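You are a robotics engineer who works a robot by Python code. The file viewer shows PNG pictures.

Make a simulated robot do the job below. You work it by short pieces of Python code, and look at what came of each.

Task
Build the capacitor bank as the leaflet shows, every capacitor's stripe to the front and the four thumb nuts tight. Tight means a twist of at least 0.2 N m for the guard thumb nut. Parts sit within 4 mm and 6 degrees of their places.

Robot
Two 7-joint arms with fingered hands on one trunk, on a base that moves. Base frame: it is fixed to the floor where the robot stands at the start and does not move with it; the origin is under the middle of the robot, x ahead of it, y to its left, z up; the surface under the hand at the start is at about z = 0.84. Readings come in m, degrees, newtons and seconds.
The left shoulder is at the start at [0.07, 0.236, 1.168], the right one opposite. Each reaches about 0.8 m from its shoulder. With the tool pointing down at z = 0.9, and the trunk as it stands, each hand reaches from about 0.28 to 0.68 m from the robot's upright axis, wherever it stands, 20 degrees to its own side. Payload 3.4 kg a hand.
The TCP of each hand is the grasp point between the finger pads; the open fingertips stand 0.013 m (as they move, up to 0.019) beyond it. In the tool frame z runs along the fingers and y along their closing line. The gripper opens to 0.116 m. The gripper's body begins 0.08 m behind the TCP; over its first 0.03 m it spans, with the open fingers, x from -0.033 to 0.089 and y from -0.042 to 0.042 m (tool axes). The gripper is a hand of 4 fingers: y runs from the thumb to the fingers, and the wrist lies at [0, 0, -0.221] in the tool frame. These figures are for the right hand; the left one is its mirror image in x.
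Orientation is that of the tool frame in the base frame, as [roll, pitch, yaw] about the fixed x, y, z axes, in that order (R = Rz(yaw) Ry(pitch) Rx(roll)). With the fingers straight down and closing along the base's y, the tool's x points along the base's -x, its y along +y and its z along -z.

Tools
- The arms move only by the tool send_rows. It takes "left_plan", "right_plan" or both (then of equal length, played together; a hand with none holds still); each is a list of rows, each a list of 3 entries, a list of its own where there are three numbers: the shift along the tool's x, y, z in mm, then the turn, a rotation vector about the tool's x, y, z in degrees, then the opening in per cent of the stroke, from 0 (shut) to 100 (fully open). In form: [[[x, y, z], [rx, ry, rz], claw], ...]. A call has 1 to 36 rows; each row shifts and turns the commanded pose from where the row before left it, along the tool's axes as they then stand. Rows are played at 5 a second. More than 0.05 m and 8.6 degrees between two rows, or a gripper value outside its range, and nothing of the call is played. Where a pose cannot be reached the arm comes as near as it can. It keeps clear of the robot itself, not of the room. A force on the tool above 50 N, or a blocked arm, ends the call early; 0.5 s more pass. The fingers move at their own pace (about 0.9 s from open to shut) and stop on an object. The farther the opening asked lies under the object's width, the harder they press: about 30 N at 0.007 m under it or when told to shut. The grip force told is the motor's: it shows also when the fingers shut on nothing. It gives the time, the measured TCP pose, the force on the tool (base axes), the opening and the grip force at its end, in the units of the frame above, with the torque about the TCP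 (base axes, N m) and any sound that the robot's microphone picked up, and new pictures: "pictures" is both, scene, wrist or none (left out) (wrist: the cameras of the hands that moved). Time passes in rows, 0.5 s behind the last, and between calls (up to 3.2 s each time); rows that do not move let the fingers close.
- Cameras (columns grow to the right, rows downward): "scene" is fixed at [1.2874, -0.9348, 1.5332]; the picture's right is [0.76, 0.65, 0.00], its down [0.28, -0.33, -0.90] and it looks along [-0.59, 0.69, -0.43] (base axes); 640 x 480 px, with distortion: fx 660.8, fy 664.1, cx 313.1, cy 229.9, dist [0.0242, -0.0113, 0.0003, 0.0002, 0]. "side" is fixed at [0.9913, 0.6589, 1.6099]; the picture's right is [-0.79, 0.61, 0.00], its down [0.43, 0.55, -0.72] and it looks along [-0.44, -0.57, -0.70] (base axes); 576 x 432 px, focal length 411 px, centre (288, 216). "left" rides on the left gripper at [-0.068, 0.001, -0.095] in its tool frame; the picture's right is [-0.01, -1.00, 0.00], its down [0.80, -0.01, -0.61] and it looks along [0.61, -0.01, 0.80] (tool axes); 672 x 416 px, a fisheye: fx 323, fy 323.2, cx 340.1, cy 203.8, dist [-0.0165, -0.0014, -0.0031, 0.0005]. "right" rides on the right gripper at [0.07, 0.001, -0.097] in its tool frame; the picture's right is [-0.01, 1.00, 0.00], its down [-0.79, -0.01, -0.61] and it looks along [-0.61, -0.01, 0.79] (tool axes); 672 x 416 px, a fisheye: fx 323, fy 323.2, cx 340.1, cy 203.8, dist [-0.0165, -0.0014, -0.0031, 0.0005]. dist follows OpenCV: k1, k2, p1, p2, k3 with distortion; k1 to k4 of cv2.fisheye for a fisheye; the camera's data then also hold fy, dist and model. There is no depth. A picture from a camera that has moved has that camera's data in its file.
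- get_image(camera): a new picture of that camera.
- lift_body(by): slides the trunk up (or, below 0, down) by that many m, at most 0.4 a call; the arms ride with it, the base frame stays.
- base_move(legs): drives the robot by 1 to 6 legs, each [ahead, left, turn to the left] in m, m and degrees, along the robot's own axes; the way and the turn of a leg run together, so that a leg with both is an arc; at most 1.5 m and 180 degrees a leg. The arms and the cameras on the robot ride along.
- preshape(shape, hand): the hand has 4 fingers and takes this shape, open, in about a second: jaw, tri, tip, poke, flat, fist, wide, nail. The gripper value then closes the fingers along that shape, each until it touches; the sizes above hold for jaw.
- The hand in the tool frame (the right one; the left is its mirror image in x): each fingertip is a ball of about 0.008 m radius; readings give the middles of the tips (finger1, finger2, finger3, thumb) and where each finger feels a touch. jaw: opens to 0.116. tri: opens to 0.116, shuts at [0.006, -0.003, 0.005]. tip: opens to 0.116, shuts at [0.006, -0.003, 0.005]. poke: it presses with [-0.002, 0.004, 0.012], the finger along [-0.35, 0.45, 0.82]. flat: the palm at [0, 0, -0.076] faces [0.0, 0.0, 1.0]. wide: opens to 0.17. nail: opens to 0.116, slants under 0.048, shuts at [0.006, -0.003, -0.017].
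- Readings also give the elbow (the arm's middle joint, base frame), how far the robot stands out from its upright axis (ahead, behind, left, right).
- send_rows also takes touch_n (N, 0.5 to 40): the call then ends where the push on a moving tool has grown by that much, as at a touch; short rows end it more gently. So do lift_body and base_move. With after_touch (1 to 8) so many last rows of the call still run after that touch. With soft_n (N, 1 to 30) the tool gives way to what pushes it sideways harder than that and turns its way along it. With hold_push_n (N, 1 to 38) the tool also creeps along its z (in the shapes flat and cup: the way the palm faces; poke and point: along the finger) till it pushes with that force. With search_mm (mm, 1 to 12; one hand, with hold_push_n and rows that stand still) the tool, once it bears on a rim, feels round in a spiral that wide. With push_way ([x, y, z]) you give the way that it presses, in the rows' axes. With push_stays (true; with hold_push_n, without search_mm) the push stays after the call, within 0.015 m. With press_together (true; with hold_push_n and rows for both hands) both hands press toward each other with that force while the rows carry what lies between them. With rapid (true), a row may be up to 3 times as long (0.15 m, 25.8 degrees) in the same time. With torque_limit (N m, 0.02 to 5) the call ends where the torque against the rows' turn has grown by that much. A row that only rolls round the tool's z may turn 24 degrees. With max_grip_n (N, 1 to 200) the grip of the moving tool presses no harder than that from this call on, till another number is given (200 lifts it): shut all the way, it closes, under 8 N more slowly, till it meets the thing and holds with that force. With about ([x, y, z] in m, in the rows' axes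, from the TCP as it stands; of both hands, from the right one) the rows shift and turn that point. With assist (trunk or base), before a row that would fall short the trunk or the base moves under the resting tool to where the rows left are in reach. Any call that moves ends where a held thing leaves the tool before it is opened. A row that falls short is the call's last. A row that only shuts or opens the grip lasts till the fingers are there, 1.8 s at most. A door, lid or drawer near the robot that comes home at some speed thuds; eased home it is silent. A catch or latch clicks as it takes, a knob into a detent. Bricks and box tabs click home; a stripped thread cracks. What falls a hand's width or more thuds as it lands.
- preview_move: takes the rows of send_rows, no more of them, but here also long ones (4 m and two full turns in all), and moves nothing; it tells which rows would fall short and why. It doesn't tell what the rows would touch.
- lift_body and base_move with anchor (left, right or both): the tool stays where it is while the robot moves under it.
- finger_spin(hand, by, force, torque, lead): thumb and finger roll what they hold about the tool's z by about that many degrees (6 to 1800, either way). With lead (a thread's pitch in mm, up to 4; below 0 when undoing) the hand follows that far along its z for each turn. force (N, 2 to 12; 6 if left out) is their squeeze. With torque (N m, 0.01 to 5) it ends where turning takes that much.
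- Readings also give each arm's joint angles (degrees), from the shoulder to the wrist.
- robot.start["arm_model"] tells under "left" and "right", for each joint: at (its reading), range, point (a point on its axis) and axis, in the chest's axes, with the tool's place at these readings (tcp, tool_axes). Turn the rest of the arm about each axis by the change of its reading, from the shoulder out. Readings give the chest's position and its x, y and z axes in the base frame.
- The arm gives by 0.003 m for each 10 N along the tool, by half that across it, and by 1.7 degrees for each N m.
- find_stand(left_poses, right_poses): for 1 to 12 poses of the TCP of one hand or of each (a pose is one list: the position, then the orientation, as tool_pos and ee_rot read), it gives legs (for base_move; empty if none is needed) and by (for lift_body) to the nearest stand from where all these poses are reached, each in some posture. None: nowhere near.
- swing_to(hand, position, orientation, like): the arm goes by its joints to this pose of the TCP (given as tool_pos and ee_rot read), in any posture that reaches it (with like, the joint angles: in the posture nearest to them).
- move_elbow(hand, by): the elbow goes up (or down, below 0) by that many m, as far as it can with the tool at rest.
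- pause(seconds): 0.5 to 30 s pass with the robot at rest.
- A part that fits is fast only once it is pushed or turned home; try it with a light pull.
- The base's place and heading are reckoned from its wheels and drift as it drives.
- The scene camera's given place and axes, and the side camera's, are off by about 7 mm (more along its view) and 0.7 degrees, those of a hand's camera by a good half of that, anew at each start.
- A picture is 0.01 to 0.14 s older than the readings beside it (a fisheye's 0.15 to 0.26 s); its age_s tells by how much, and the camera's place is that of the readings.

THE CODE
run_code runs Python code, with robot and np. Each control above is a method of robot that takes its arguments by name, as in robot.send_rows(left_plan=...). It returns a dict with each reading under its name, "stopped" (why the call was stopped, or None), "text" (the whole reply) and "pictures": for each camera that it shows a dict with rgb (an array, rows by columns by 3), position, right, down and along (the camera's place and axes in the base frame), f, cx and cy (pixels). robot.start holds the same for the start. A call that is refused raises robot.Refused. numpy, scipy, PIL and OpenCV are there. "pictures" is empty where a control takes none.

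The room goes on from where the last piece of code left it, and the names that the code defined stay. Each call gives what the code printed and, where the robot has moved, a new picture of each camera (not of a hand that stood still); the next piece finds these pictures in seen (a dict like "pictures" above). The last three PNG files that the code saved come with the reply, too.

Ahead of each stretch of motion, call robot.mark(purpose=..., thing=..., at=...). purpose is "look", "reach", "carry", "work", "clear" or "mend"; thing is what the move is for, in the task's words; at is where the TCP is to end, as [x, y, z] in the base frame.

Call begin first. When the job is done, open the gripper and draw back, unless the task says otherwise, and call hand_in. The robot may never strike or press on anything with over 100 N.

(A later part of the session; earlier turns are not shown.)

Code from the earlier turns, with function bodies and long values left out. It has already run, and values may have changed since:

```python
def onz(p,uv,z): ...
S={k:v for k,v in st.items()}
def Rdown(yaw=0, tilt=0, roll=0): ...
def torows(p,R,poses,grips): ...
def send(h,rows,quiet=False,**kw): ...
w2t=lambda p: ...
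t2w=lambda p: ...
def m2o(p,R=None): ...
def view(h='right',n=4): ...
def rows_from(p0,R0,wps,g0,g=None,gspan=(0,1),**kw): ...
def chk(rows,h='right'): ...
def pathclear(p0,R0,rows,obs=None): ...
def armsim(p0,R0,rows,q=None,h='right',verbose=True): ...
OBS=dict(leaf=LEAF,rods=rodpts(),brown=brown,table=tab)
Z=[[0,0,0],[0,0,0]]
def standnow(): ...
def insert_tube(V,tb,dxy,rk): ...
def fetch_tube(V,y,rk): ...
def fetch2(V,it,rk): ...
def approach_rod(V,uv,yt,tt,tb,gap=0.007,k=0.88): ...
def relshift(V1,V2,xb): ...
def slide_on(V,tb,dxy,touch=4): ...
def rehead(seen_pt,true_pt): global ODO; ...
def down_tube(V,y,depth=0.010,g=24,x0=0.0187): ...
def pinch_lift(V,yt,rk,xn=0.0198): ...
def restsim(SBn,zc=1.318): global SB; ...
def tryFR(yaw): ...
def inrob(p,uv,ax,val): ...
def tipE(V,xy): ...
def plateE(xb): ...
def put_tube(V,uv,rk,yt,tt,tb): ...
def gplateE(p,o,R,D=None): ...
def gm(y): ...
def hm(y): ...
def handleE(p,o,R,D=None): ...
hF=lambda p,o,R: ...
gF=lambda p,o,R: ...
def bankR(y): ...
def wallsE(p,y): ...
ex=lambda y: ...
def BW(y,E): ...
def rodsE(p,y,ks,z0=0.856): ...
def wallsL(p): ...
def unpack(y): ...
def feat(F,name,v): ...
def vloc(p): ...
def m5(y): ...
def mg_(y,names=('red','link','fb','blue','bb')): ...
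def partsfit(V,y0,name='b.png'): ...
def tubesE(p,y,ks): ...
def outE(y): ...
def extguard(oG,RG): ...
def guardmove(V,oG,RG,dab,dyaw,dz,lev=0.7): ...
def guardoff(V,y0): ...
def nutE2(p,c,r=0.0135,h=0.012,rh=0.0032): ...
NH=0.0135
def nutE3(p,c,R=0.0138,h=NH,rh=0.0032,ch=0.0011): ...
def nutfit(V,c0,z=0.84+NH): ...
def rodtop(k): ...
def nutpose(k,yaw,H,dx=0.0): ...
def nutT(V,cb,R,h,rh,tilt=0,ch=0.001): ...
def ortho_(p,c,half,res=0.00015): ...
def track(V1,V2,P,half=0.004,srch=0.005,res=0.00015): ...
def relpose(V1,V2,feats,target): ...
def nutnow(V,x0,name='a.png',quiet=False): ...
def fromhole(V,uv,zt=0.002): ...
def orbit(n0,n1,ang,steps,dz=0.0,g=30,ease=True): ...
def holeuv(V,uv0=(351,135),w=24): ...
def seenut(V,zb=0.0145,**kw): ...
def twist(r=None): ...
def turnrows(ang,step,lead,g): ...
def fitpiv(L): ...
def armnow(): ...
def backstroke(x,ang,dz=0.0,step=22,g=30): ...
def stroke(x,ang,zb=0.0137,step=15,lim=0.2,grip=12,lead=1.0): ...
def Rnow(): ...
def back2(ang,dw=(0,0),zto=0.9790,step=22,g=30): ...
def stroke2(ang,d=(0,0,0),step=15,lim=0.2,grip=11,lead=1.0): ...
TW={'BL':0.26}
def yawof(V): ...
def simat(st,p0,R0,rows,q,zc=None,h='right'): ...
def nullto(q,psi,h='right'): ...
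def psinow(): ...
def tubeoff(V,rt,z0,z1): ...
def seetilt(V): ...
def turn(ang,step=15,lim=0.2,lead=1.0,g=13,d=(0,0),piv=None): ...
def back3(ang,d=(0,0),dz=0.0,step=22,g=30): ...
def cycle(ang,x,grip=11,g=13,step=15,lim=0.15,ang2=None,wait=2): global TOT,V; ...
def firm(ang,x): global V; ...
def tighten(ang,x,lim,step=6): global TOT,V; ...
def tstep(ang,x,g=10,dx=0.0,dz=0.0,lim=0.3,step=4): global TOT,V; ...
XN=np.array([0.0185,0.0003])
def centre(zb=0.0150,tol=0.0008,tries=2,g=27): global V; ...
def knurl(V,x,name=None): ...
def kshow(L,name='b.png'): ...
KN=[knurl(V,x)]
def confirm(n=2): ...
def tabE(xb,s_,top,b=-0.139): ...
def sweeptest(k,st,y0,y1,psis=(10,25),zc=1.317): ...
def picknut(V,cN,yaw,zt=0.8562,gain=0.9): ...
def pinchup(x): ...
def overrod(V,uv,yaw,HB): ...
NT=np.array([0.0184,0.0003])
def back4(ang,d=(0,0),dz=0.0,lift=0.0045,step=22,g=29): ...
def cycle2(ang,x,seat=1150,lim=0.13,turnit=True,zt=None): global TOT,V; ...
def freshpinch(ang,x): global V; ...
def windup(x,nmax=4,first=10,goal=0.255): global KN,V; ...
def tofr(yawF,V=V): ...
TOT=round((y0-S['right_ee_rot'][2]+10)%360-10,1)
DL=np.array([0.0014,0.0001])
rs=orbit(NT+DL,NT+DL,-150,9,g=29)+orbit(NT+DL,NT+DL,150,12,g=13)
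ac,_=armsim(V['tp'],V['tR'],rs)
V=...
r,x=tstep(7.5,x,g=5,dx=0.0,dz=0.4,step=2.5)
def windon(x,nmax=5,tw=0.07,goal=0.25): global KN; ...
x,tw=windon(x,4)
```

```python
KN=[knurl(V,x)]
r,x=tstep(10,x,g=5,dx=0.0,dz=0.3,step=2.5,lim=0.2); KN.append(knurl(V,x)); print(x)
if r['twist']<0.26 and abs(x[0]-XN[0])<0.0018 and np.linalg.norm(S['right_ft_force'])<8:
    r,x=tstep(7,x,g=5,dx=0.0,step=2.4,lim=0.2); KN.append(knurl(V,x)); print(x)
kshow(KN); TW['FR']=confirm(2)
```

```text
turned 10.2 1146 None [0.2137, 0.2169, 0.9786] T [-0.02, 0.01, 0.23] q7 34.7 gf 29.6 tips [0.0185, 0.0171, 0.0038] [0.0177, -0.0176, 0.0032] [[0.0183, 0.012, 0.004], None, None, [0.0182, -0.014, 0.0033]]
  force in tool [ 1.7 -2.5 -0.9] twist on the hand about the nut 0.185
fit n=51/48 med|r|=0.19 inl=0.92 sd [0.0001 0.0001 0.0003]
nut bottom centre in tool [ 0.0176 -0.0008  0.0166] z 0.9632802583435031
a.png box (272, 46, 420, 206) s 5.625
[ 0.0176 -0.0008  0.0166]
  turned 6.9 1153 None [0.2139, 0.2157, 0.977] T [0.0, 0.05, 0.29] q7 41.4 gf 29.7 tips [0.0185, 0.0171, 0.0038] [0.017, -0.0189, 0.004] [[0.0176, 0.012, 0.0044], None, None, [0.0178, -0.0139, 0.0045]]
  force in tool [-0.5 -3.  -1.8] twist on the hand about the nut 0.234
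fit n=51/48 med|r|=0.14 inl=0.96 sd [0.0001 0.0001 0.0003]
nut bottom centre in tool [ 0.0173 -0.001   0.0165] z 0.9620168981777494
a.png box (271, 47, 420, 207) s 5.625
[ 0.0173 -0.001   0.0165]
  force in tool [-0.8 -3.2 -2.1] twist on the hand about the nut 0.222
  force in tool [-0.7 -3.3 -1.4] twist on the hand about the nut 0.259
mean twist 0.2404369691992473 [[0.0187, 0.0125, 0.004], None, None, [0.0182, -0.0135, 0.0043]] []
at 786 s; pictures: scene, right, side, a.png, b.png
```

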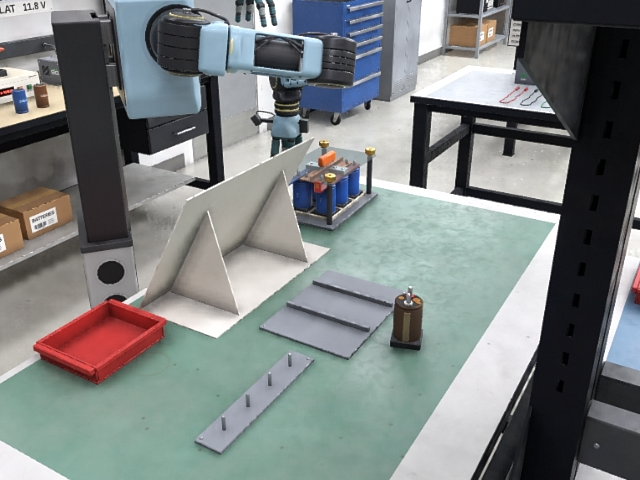

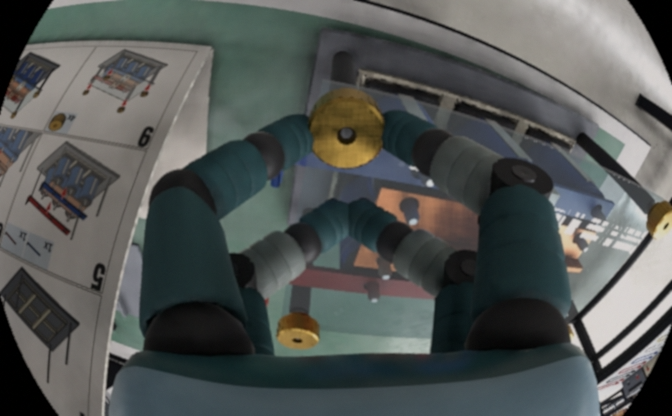

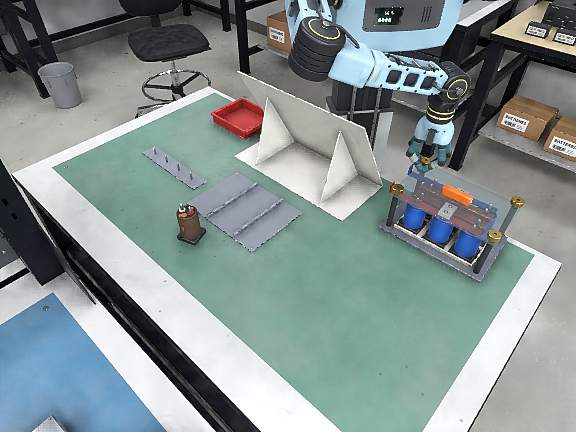

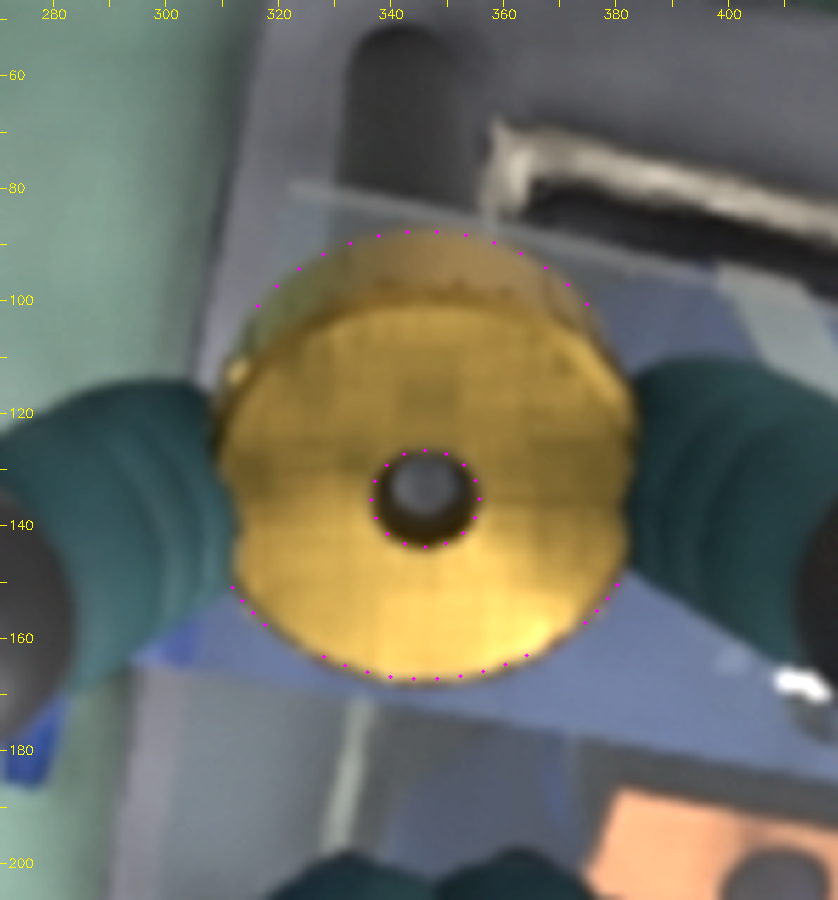

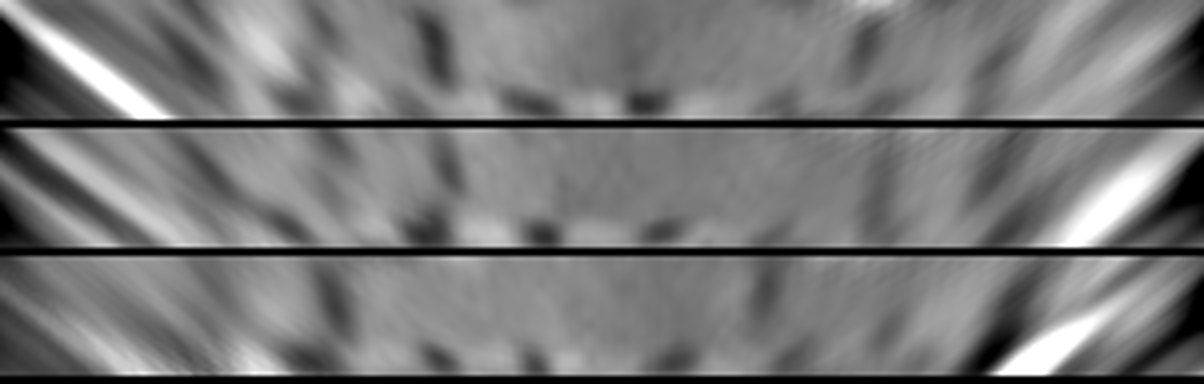

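```python
KN=[knurl(V,x)]
r,x=tstep(10,x,g=5,dx=-0.2,dz=0.1,step=2.5,lim=0.2); KN.append(knurl(V,x)); print(x)
if r['twist']<0.31 and abs(x[0]-XN[0])<0.0018 and np.linalg.norm(S['right_ft_force'])<8:
    r,x=tstep(8,x,g=5,dx=-0.2,step=2.7,lim=0.2); KN.append(knurl(V,x)); print(x)
kshow(KN); TW['FR']=confirm(2); print(yawof(V)-11.3,psinow())
```

```text
turned 10.4 1164 None [0.2182, 0.2135, 0.9776] T [-0.03, 0.02, 0.04] q7 51.7 gf 29.7 tips [0.0188, 0.016, 0.0027] [0.0181, -0.0177, 0.0032] [[0.0201, 0.0109, 0.0028], None, None, [0.0186, -0.0134, 0.0032]]
  force in tool [-4.6 -1.8 -1.6] twist on the hand about the nut 0.006
fit n=50/48 med|r|=0.22 inl=0.80 sd [0.0001 0.0001 0.0003]
nut bottom centre in tool [ 0.0207 -0.0013  0.0166] z 0.9627861377047452
a.png box (270, 38, 419, 199) s 5.590062111801243
[ 0.0207 -0.0013  0.0166]
  force in tool [-4.2 -2.  -2.1] twist on the hand about the nut 0.054
  force in tool [-4.2 -2.4 -1.6] twist on the hand about the nut -0.014
mean twist 0.019539269399584478 [[0.0204, 0.0105, 0.003], None, None, [0.0188, -0.0147, 0.0028]] []
2.397556717618299 2.895432693368871
at 788 s; pictures: scene, right, side, a.png, b.png
```

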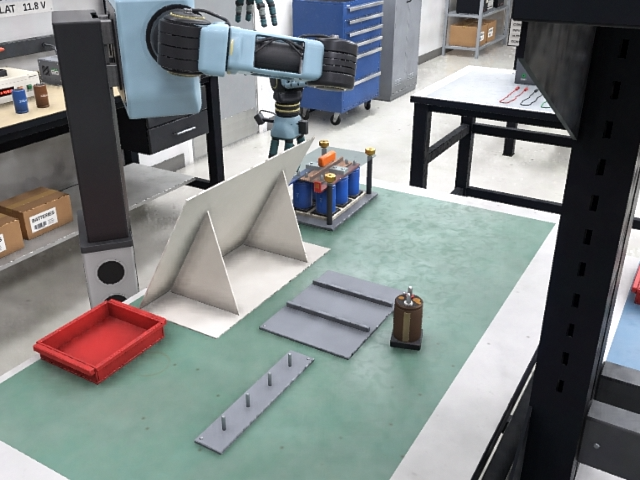

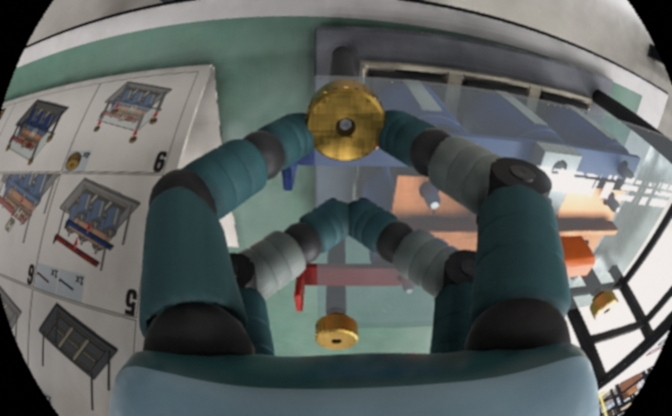

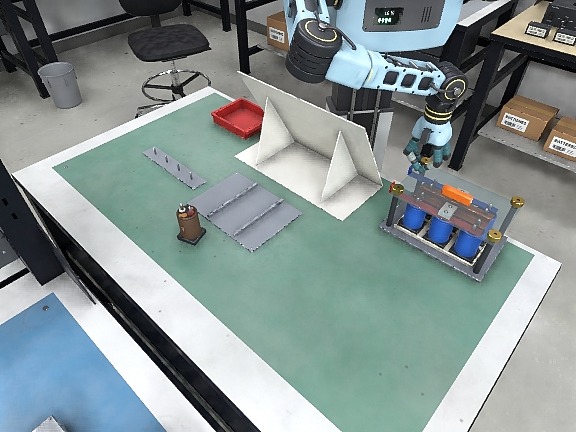

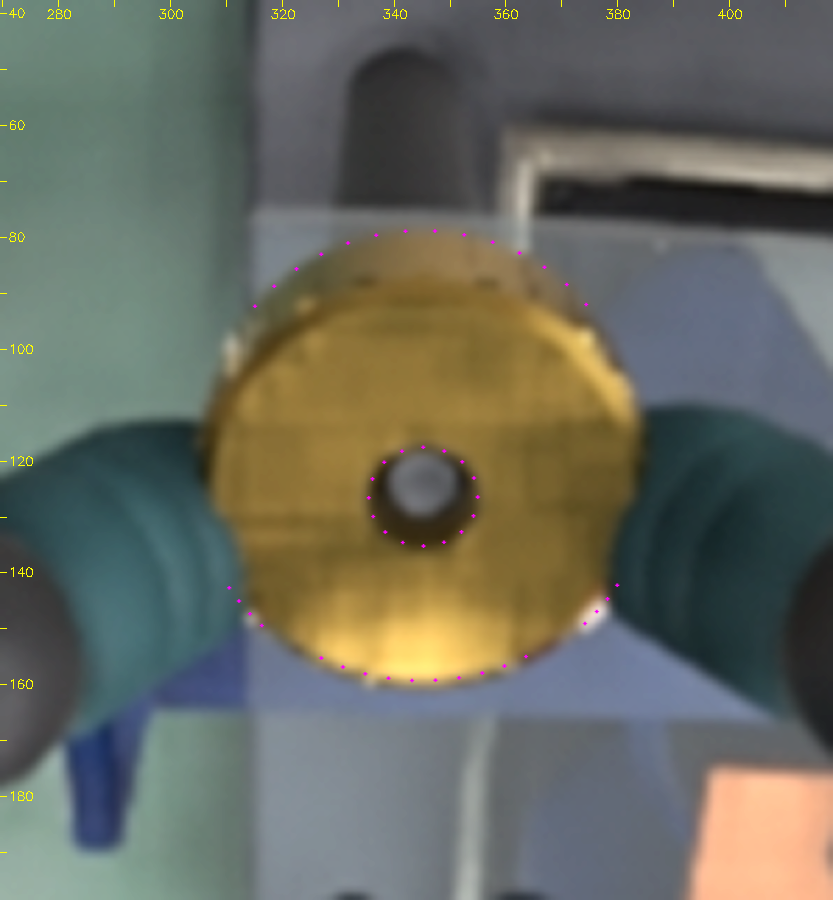

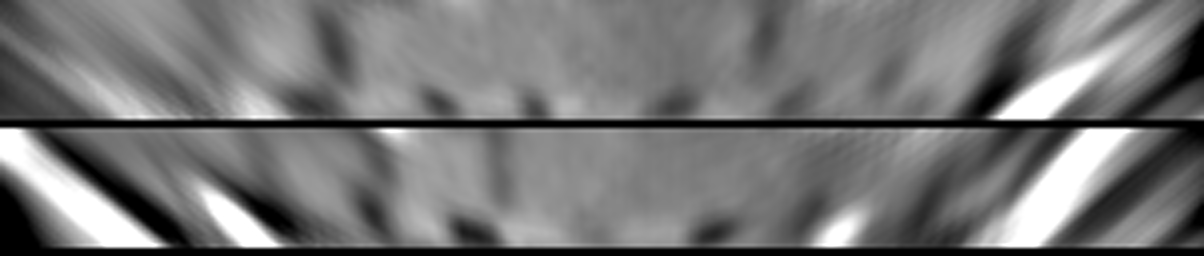

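```python
TW['FR']=0.24
def repinch(ang,x,xt=(0.0179,0.0003),zt=0.0151):
    global V
    xt=np.array(xt)
    r=back4(ang,(x[:2]-xt)*0.7,dz=float(np.clip(x[2]-0.0166,-0.0025,0.001))); assert not r['stopped']
    V=view(); x=seenut(V,0.016,quiet=True); return closeon(x,xt,zt)
def closeon(x,xt=(0.0179,0.0003),zt=0.0151):
    global V
    d=np.r_[(x[:2]-xt)*0.8,np.clip((x[2]-zt)*0.7,-0.001,0.002)]*1000; print(d); assert abs(d).max()<3.5
    r=send('right',[[[float(d[0]),float(d[1]),float(d[2])*0.5],[0,0,0],26],[[0,0,float(d[2])*0.5],[0,0,0],20]]+[Z+[13]]*3,max_grip_n=11,quiet=True); print(S['right_grip_force'],S['right_fingertips'],r.get('right_touch')); twist(r)
    V=view(n=8); return seenut(V,0.015)
rs=orbit(NT+DL,NT+DL,-75,5,g=29)+orbit(NT+DL,NT+DL,60,6,g=13); ac,_=armsim(V['tp'],V['tR'],rs); assert ac>0.05
r=send('right',[Z+[24]],max_grip_n=11,quiet=True)
x=repinch(75,x); print(x,psinow())
```

```text
arm clearance mm 82 row 0 Dmax 0.416 q end [  83.   11. -106.  104.   79.  -75.   37.] psi 4 elbow [ 0.4754 -0.031   1.2846]
back None [0.1949, 0.2274, 0.9776] [179.8, -0.1, -89.3] [0.3, 0.6, -0.3] q [83.6, 5.7, -107.5, 99.1, 80.5, -73.1, -22.5] None
fit n=51/48 med|r|=0.23 inl=0.96 sd [0.0002 0.0001 0.0003]
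nut bottom centre in tool [ 0.0197 -0.0014  0.0181] z 0.9607213108608871
[ 1.4146 -1.3335  2.    ]
11.0 [[0.019, 0.0179, 0.0039], [-0.0189, 0.0072, 0.0005], [-0.0191, -0.005, -0.0006], [0.0184, -0.0186, 0.0046]] [[0.0189, 0.0128, 0.0039], None, None, [0.0186, -0.0137, 0.0039]]
  force in tool [-1.5 -0.6 -0.5] twist on the hand about the nut 0.048
fit n=50/48 med|r|=0.21 inl=0.82 sd [0.0001 0.0001 0.0003]
nut bottom centre in tool [ 0.0174 -0.0003  0.015 ] z 0.9623564333415408
a.png box (273, 48, 422, 209) s 5.590062111801243
[ 0.0174 -0.0003  0.015 ] 6.135563601541561
at 793 s; pictures: scene, right, side, a.png
```

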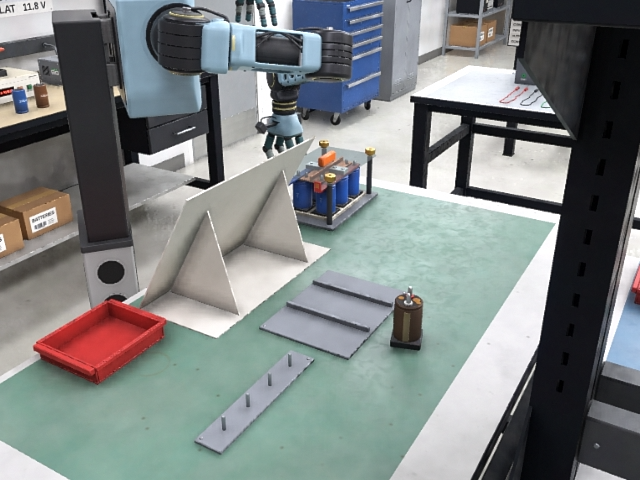

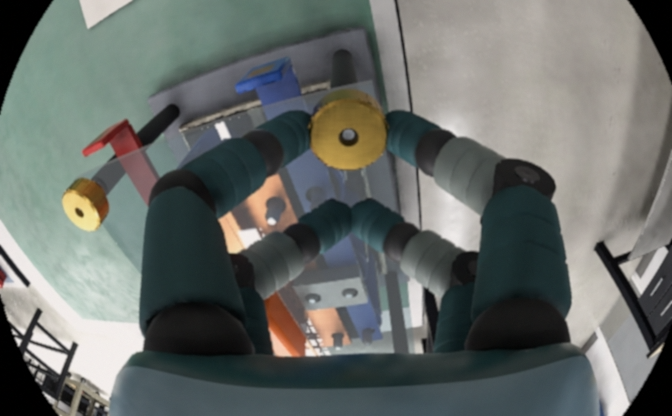

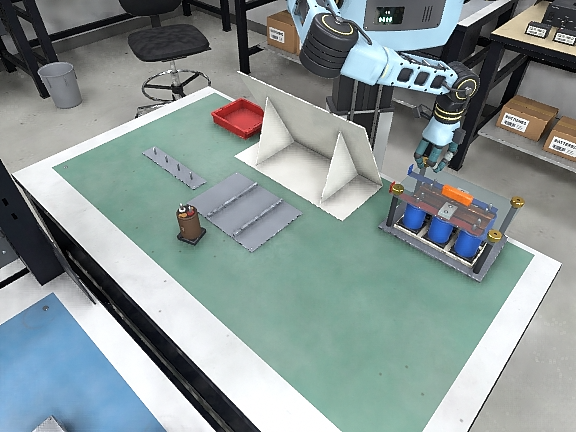

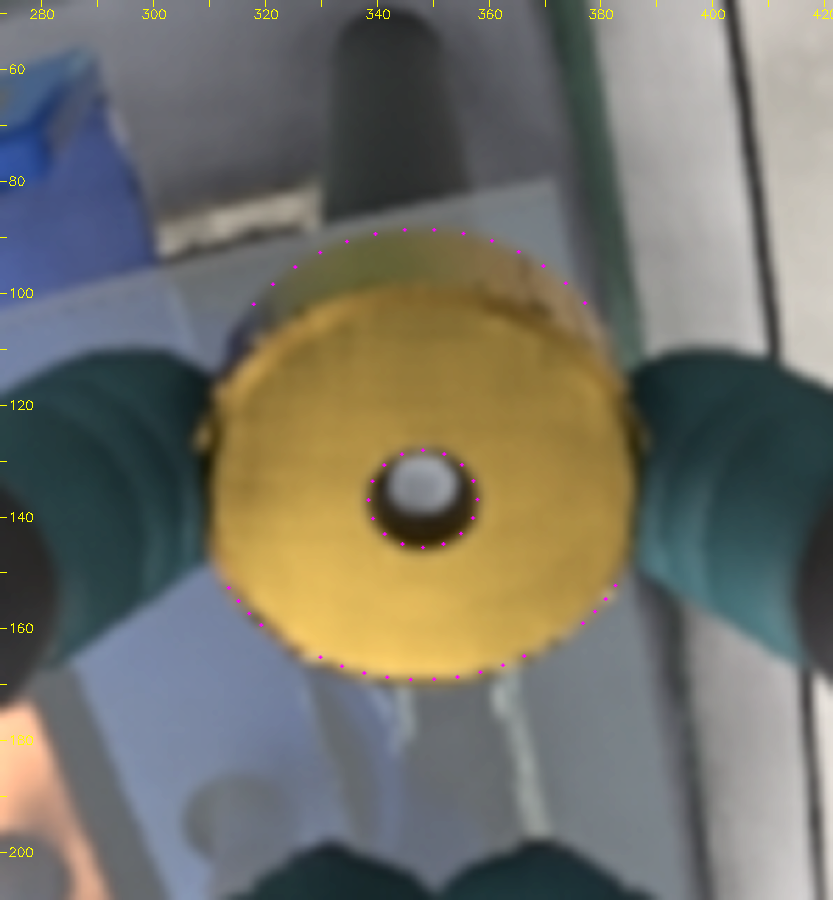

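```python
def lstep(ang,x,Fx=-3.5,Fy=0.3,step=2.5):
    global V,TOT
    F=Rnow().inv().apply(S['right_ft_force']); dx=float(np.clip((F[0]-Fx)*0.13,-0.6,0.6)); dy=float(np.clip((F[1]-Fy)*0.13,-0.5,0.5))
    n=int(np.ceil(ang/step)); y0=S['right_ee_rot'][2]
    rows=[[[dx/n,dy/n,0],[0,0,ang/n],5] for i in range(n)]
    r=send('right',rows,about=[*map(float,x[:2]+DL),0.0],torque_limit=0.36,quiet=True); a=round((y0-S['right_ee_rot'][2]+10)%360-10,1); TOT+=a
    print('  turned',a,'d',round(dx,2),round(dy,2),r['stopped'],'tips',S['right_fingertips'][0],S['right_fingertips'][3],r.get('right_touch'),[l for l in r['text'].split('\n') if 'sound' in l or 'heard' in l or 'crack' in l]); r['twist']=twist(r)
    V=view(); x=seenut(V,0.015,quiet=True); return r,x
def finalwind(x,angs=(11,6,5,5,4),goal=0.30):
    global KN
    KN=[knurl(V,x)]; ts=[]
    for a in angs:
        if not(0.0163<x[0]<0.0200) or S['right_fingertips'][0][1]-S['right_fingertips'][3][1]<0.033 or np.linalg.norm(S['right_ft_force'])>9: print('stop: check'); break
        r,x=lstep(a,x); KN.append(knurl(V,x)); ts.append(round(float(r['twist']),3))
        if r['stopped'] or r['twist']>goal+0.01 or (len(ts)>1 and (np.mean(ts[-2:])>goal-0.01 or ts[-1]<max(ts)-0.08)): break
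    kshow(KN); print(ts); return x
r=send('right',[Z+[5]]*3,max_grip_n=30,quiet=True); print(S['right_grip_force'],S['right_fingertips'],r.get('right_touch')); twist(r)
V=view(); x=seenut(V,0.015,quiet=True)
x=finalwind(x,(11,6,5))
```

```text
29.9 [[0.0189, 0.0169, 0.0045], [-0.0185, 0.006, 0.0002], [-0.0192, -0.0044, -0.0006], [0.019, -0.0179, 0.0029]] [[0.0187, 0.0126, 0.0045], None, None, [0.0186, -0.0137, 0.0026]]
  force in tool [-2.3 -0.9 -0.9] twist on the hand about the nut 0.013
fit n=51/48 med|r|=0.19 inl=0.82 sd [0.0002 0.0001 0.0003]
nut bottom centre in tool [0.0174 0.     0.0146] z 0.9626789965231817
  turned 10.5 d 0.08 -0.2 None tips [0.0189, 0.0169, 0.0045] [0.0175, -0.0182, 0.003] [[0.0182, 0.0125, 0.0042], None, None, [0.0177, -0.0122, 0.0028]] []
  force in tool [-2.1  0.2 -1.7] twist on the hand about the nut 0.263
fit n=50/48 med|r|=0.23 inl=0.88 sd [0.0002 0.0001 0.0003]
nut bottom centre in tool [ 0.017  -0.      0.0145] z 0.9624662188100742
  turned 5.7 d 0.18 -0.02 None tips [0.0189, 0.0169, 0.0045] [0.0175, -0.0182, 0.003] [[0.0183, 0.0131, 0.0038], None, None, [0.018, -0.0124, 0.0023]] []
  force in tool [-0.5  0.3 -2. ] twist on the hand about the nut 0.275
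fit n=50/48 med|r|=0.15 inl=0.80 sd [0.0002 0.0001 0.0003]
nut bottom centre in tool [0.0169 0.     0.0146] z 0.9622785722796143
  turned 5.3 d 0.38 -0.0 None tips [0.019, 0.0175, 0.0047] [0.0175, -0.0182, 0.003] [[0.0177, 0.0137, 0.0039], None, None, [0.0186, -0.0128, 0.0031]] []
  force in tool [-2.8 -0.1 -1.7] twist on the hand about the nut 0.328
fit n=51/48 med|r|=0.20 inl=0.75 sd [0.0002 0.0001 0.0003]
nut bottom centre in tool [0.0169 0.     0.0144] z 0.9625828559662754
[0.263, 0.275, 0.328]
at 798 s; pictures: scene, right, side, b.png
```

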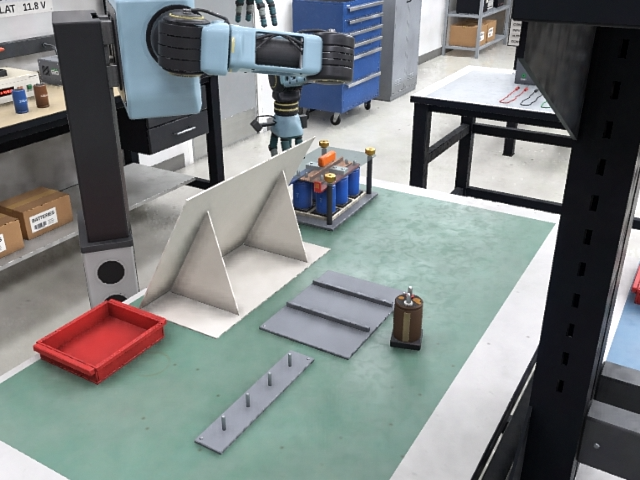

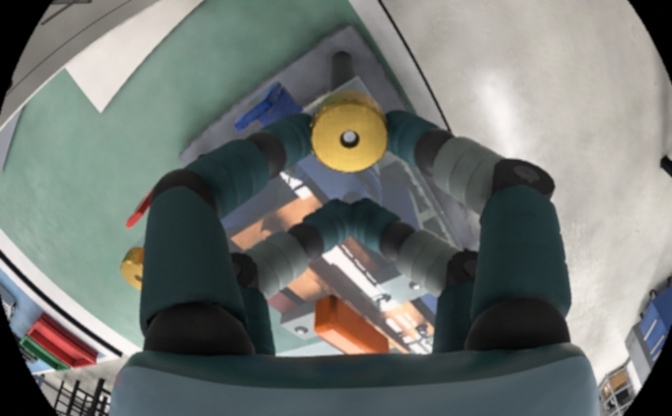

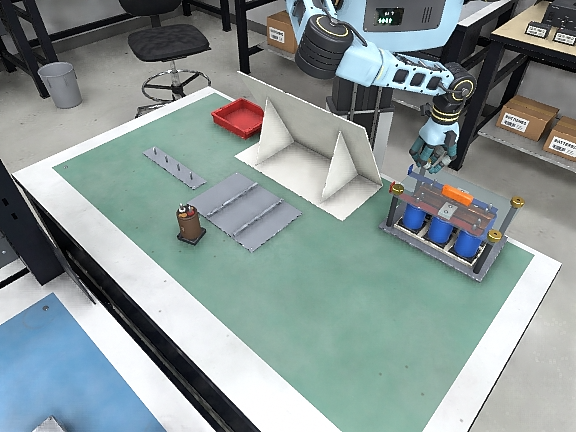

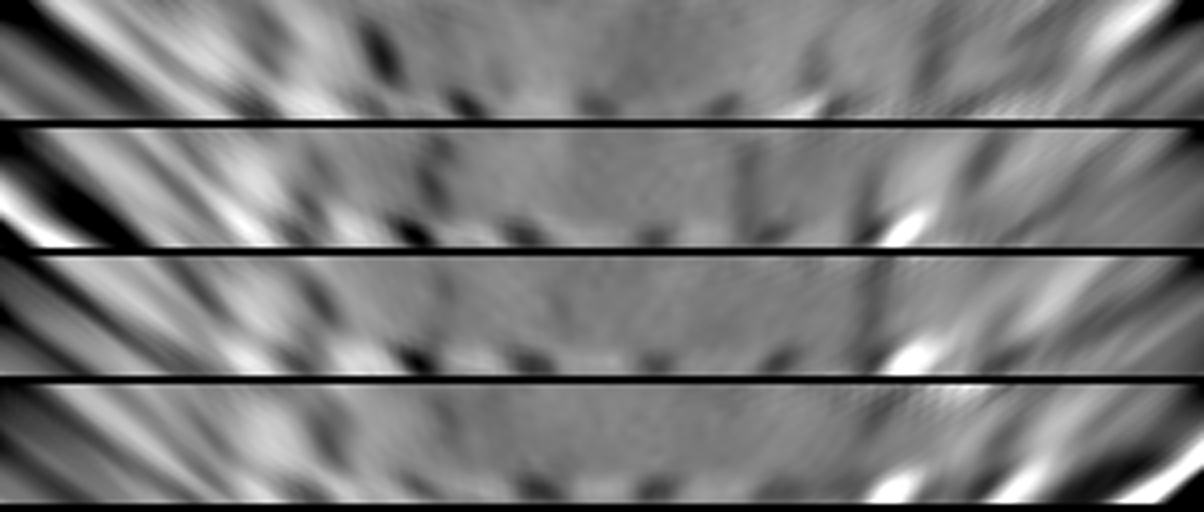

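```python
TW['FR']=confirm(1)
NPOS={'FR':V['tp']+V['tR'].apply(x),'BR':t2w([0.3740,0.1571,0.9625])}
def above(k,yaw,H):
    tR=Rdown(yaw+11.3); return np.r_[NPOS[k][:2],0.9625+0.015+H]-tR.apply([0.0179,0.0003,0]),tR
robot.mark(purpose='clear',thing='front right thumb nut',at=[float(v) for v in m2o(np.r_[V['tp'][:2],1.005])])
r=send('right',[Z+[29]],max_grip_n=11,quiet=True); V=view()
pH,RH=above('BR',65,0.017)
wps=[(np.r_[V['tp'][:2],1.008],V['tR'],0.02),(np.r_[pH[:2],1.012],RH,0.015),(pH,RH)]
rows=rows_from(V['tp'],V['tR'],wps,29,31,w=8.2); cl=pathclear(V['tp'],V['tR'],rows,OBS); ac,q=armsim(V['tp'],V['tR'],rows); chk(rows); print(len(rows),w2t(pH))
assert cl['leaf'][0]>20 and ac>0.04
robot.mark(purpose='reach',thing='back right thumb nut',at=[float(v) for v in m2o(pH-[0,0,0.017])])
r=send('right',rows,touch_n=None) if False else send('right',rows)
V=view(); uv=holeuv(V,(350,115)); cN=nutfit(V,onz(V,uv,0.9625+NH),z=0.9625+NH); print(uv,w2t(V['tp']))
```

```text
force in tool [-1.9 -1.3 -1.5] twist on the hand about the nut 0.286
mean twist 0.2860916798615881 [[0.018, 0.0131, 0.0041], None, None, [0.0172, -0.0129, 0.0035]] []
clearance mm,row,sphere {'leaf': (34, 5, 28), 'rods': (16, 0, 18), 'brown': (434, 5, 15), 'table': (138, 5, 0)}
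arm clearance mm 65 row 5 Dmax 0.420 q end [  87.   25. -106.   99.   85.  -73.  -32.] psi 9 elbow [ 0.5174 -0.0843  1.307 ]
6 [0.3818 0.1732 0.9945]
t 801.0 stopped None
right pos [0.336, 0.2597, 0.9963] rot [-179.4, 0.0, -101.8] F [0.7, -0.1, 0.3] T [0.0, 0.02, 0.0] w 0.0354 gf 0.0 q [88.0, 24.7, -106.2, 98.3, 85.2, -73.7, -31.2] elb [0.5276, 0.0377, 1.3076]
  > right joints allow a turn about the tool's z of: [200.0, -140.0]
fit n=38/38 med|r|=0.26 inl=0.82 sd [0.0001 0.0001 0.0001 0.0001]
nut [0.3731 0.1557 0.976 ] R [0.0136 0.003 ] in tool [ 0.0197 -0.0006  0.0224]
[346. 110.] [0.3807 0.1738 0.9984]
at 801 s; pictures: scene, right, side
```

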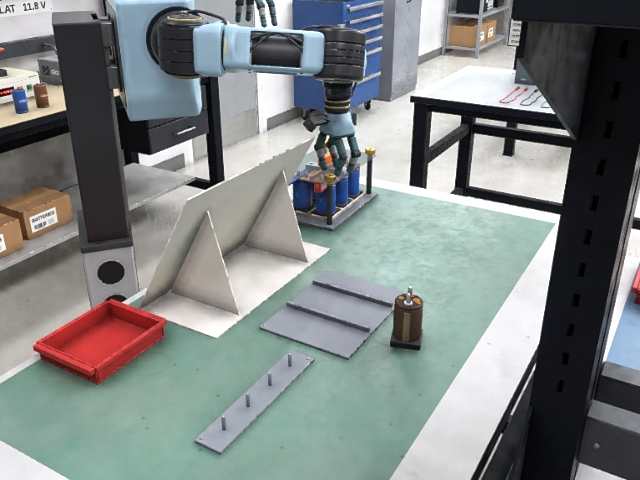

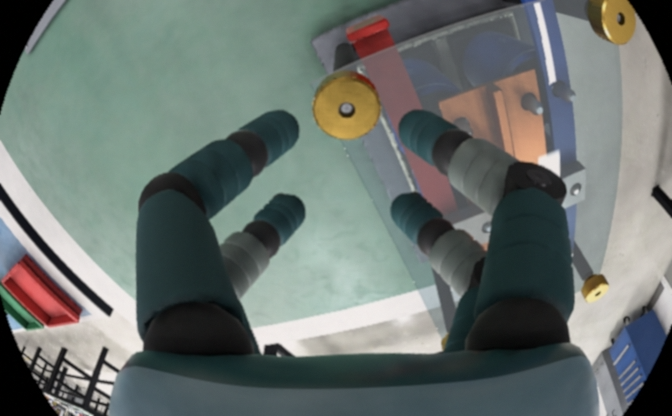

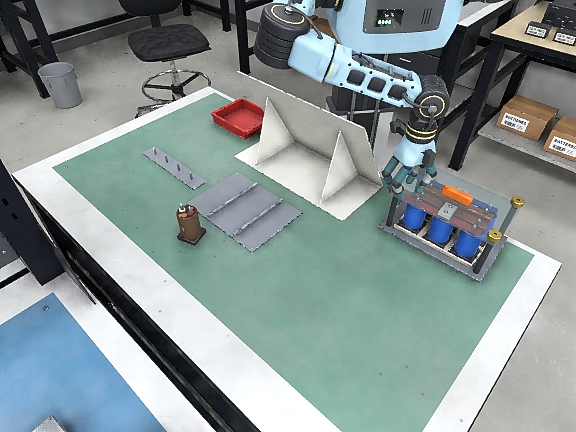

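```python
def lowerround(yaw,zt=0.0172):
    global V
    V=view(); uv=holeuv(V,(350,115)); cN=nutfit(V,onz(V,uv,0.9625+NH),z=0.9625+NH)
    tR=Rdown(yaw+11.3); tp=cN-tR.apply([0.0179,0.0003,0]); d=(tp-V['tp'])*0.9; dz=V['tp'][2]-(0.9625+zt); print('shift',d[:2]*1000,'dz',dz); assert abs(d[:2]).max()<0.012
    poses=[(V['tp']+np.r_[d[:2]*f,-dz*g],tR) for f,g in[(0.8,0.25),(1,0.6),(1,0.87),(1,1),(1,1)]]
    r=send('right',torows(V['tp'],V['tR'],poses,[31,31,30,29,29]),touch_n=4,quiet=True); print(r['stopped'],r.get('right_touch'),S['right_tool_pos'])
    V=view(); return r,seenut(V,0.017,quiet=True)
r,x=lowerround(65)
if not r['stopped']: x=closeon(x,xt=(0.0177,0.0002),zt=0.0150); print(x)
```

```text
fit n=38/38 med|r|=0.29 inl=0.82 sd [0.0001 0.0001 0.0001 0.0001]
nut [0.3731 0.1557 0.976 ] R [0.0136 0.003 ] in tool [ 0.0197 -0.0006  0.0224]
shift [ 0.5395 -1.7798] dz 0.018663787532280374
None None [0.3381, 0.2585, 0.9764]
fit n=51/48 med|r|=0.16 inl=0.90 sd [0.0001 0.0001 0.0003]
nut bottom centre in tool [0.0173 0.0022 0.0159] z 0.9602684220102564
[-0.2893  1.5654  0.6598]
3.4 [[0.0186, 0.015, 0.0047], [-0.0192, 0.006, 0.0016], [-0.019, -0.0078, 0.0014], [0.0179, -0.0153, 0.0042]] None
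  force in tool [-7.6  0.2 -3.8] twist on the hand about the nut 0.015
fit n=51/48 med|r|=0.16 inl=0.84 sd [0.0001 0.0001 0.0003]
nut bottom centre in tool [0.0211 0.0001 0.0153] z 0.9634259873462928
a.png box (273, 38, 424, 200) s 5.555555555555555
[0.0211 0.0001 0.0153]
at 804 s; pictures: scene, right, side, a.png
```

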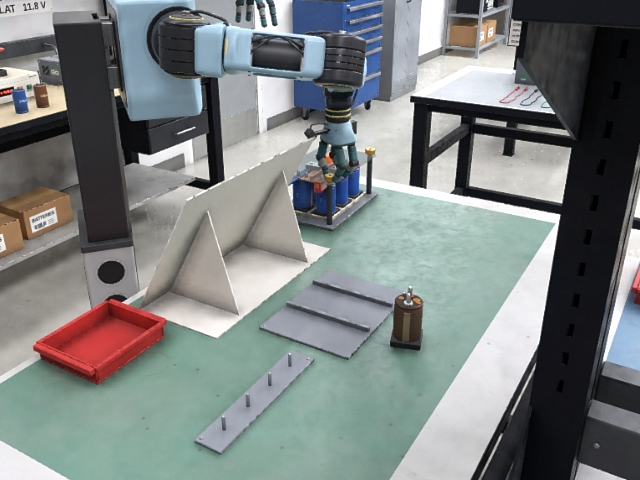

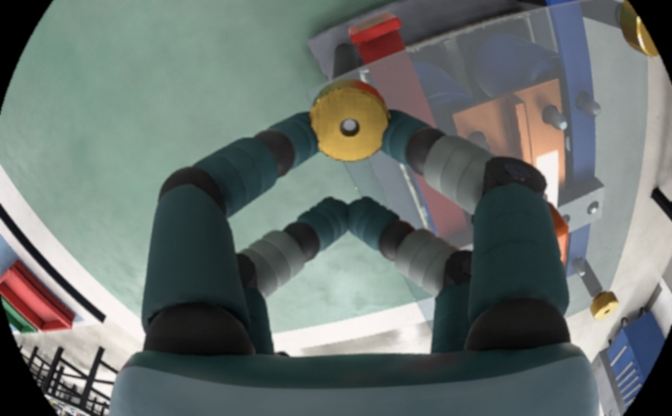

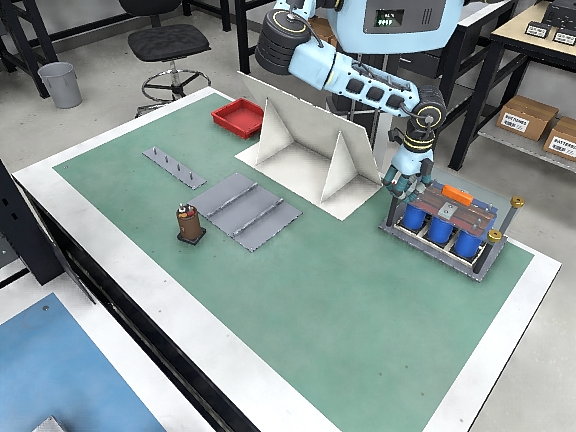

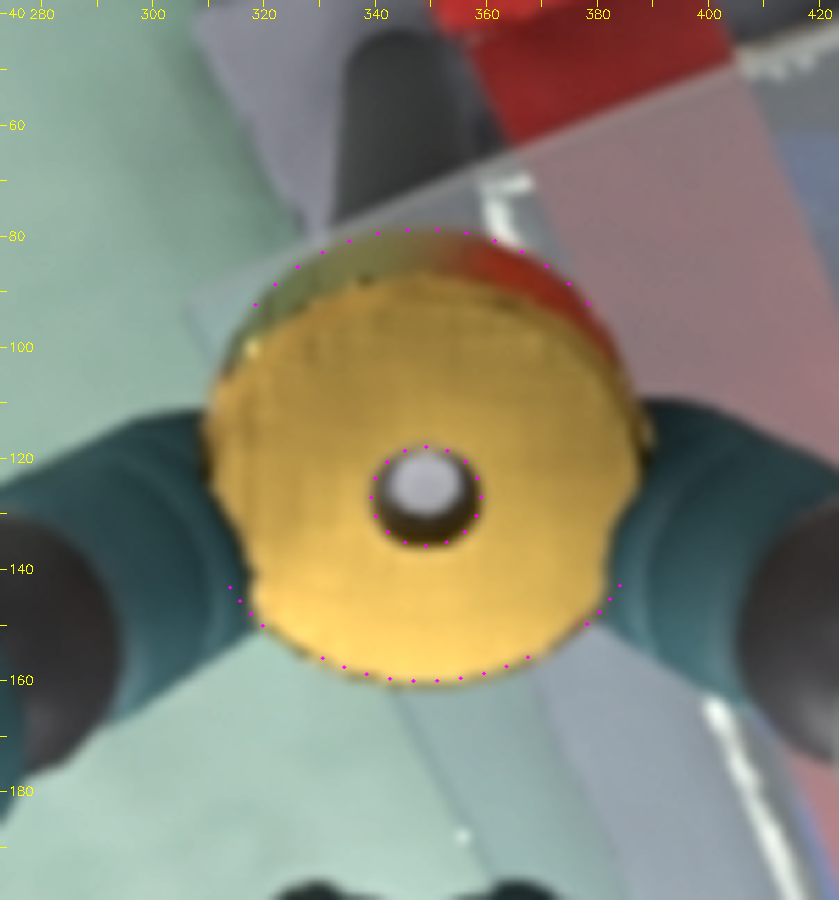

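```python
r=send('right',[[[0,0,-0.6],[0,0,0],24],[[1.5,0,-0.4],[0,0,0],28],Z+[28],Z+[28]],max_grip_n=11,quiet=True); print(S['right_tool_pos'],S['right_fingertips'],r.get('right_touch')); twist(r)
V=view(n=8); x=seenut(V,0.016); print(x)
```

```text
[0.3371, 0.2569, 0.9763] [[0.0194, 0.0239, 0.0049], [-0.0191, 0.0239, 0.0042], [-0.0183, -0.0246, 0.0045], [0.0177, -0.0239, 0.0053]] None
  force in tool [-0.6  0.4 -3.6] twist on the hand about the nut -0.042
fit n=51/48 med|r|=0.20 inl=0.88 sd [0.0002 0.0001 0.0003]
nut bottom centre in tool [0.0168 0.0001 0.0149] z 0.961982124987908
a.png box (274, 50, 423, 210) s 5.625
[0.0168 0.0001 0.0149]
at 807 s; pictures: scene, right, side, a.png
```

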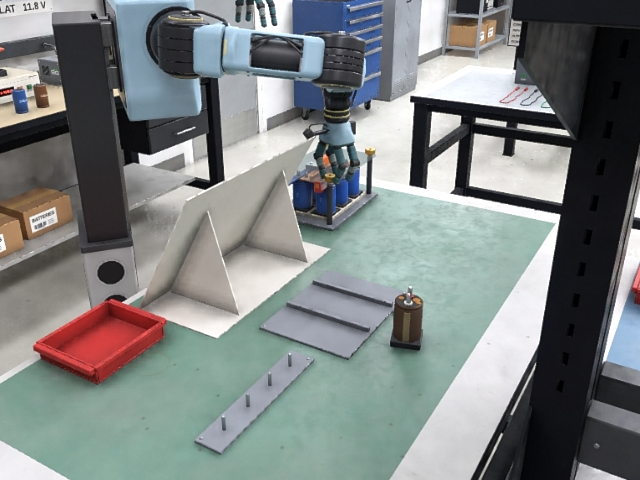

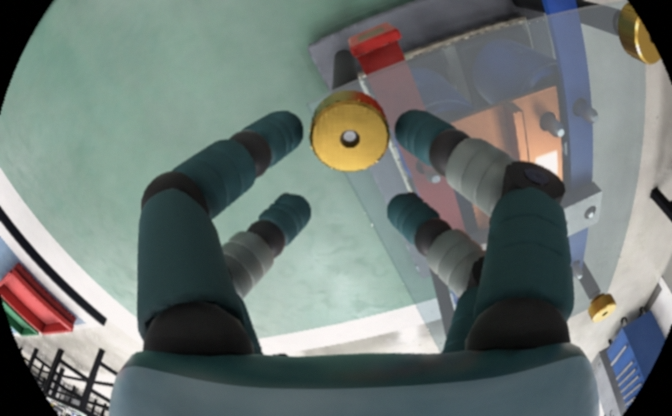

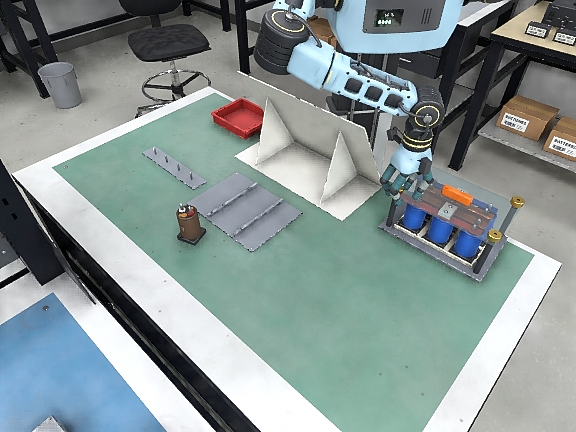

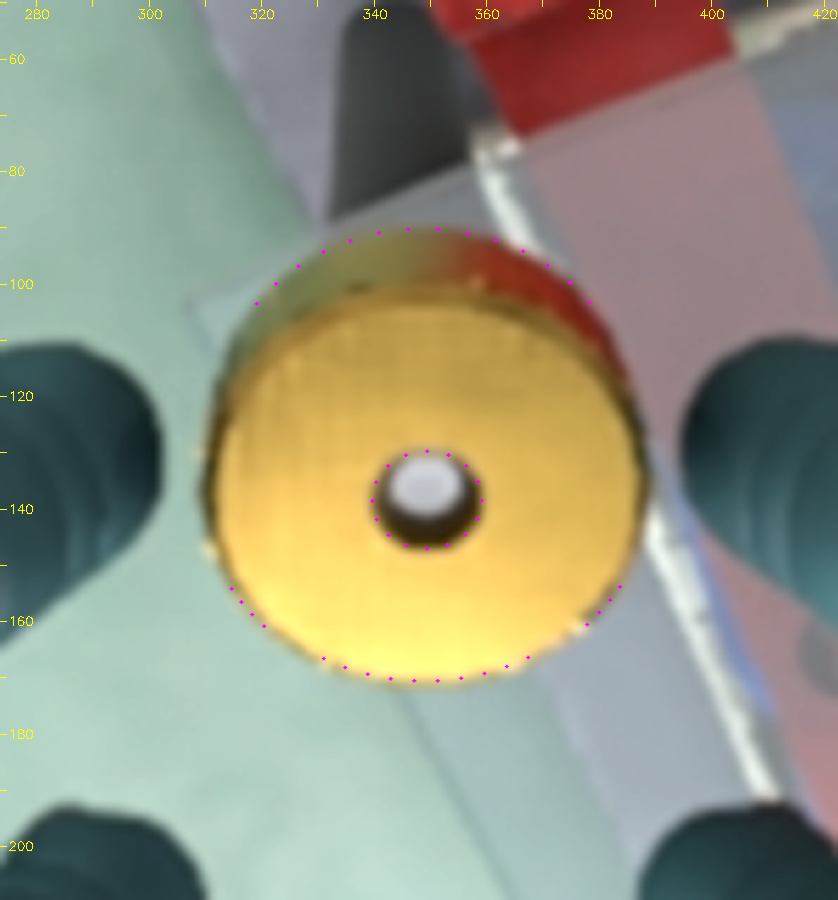

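```python
r=send('right',[[[-0.6,0.1,-1.1],[0,0,0],27],Z+[24],Z+[20]]+[Z+[13]]*3,max_grip_n=11,quiet=True); print(S['right_tool_pos'],S['right_grip_force'],S['right_fingertips'],r.get('right_touch')); twist(r)
V=view(n=8); x=seenut(V,0.015); print(x)
```

```text
[0.3374, 0.2573, 0.9767] 11.1 [[0.0186, 0.0192, 0.0034], [-0.0188, 0.0076, 0.0005], [-0.019, -0.0061, 0.0008], [0.0179, -0.0193, 0.0046]] [[0.0184, 0.0142, 0.0035], None, None, [0.0189, -0.0136, 0.0039]]
  force in tool [ 0.4  0.7 -0.1] twist on the hand about the nut 0.022
fit n=51/48 med|r|=0.22 inl=0.98 sd [0.0001 0.0001 0.0003]
nut bottom centre in tool [0.0168 0.0004 0.0154] z 0.9623012068753649
a.png box (275, 49, 424, 209) s 5.625
[0.0168 0.0004 0.0154]
at 808 s; pictures: scene, right, side, a.png
```

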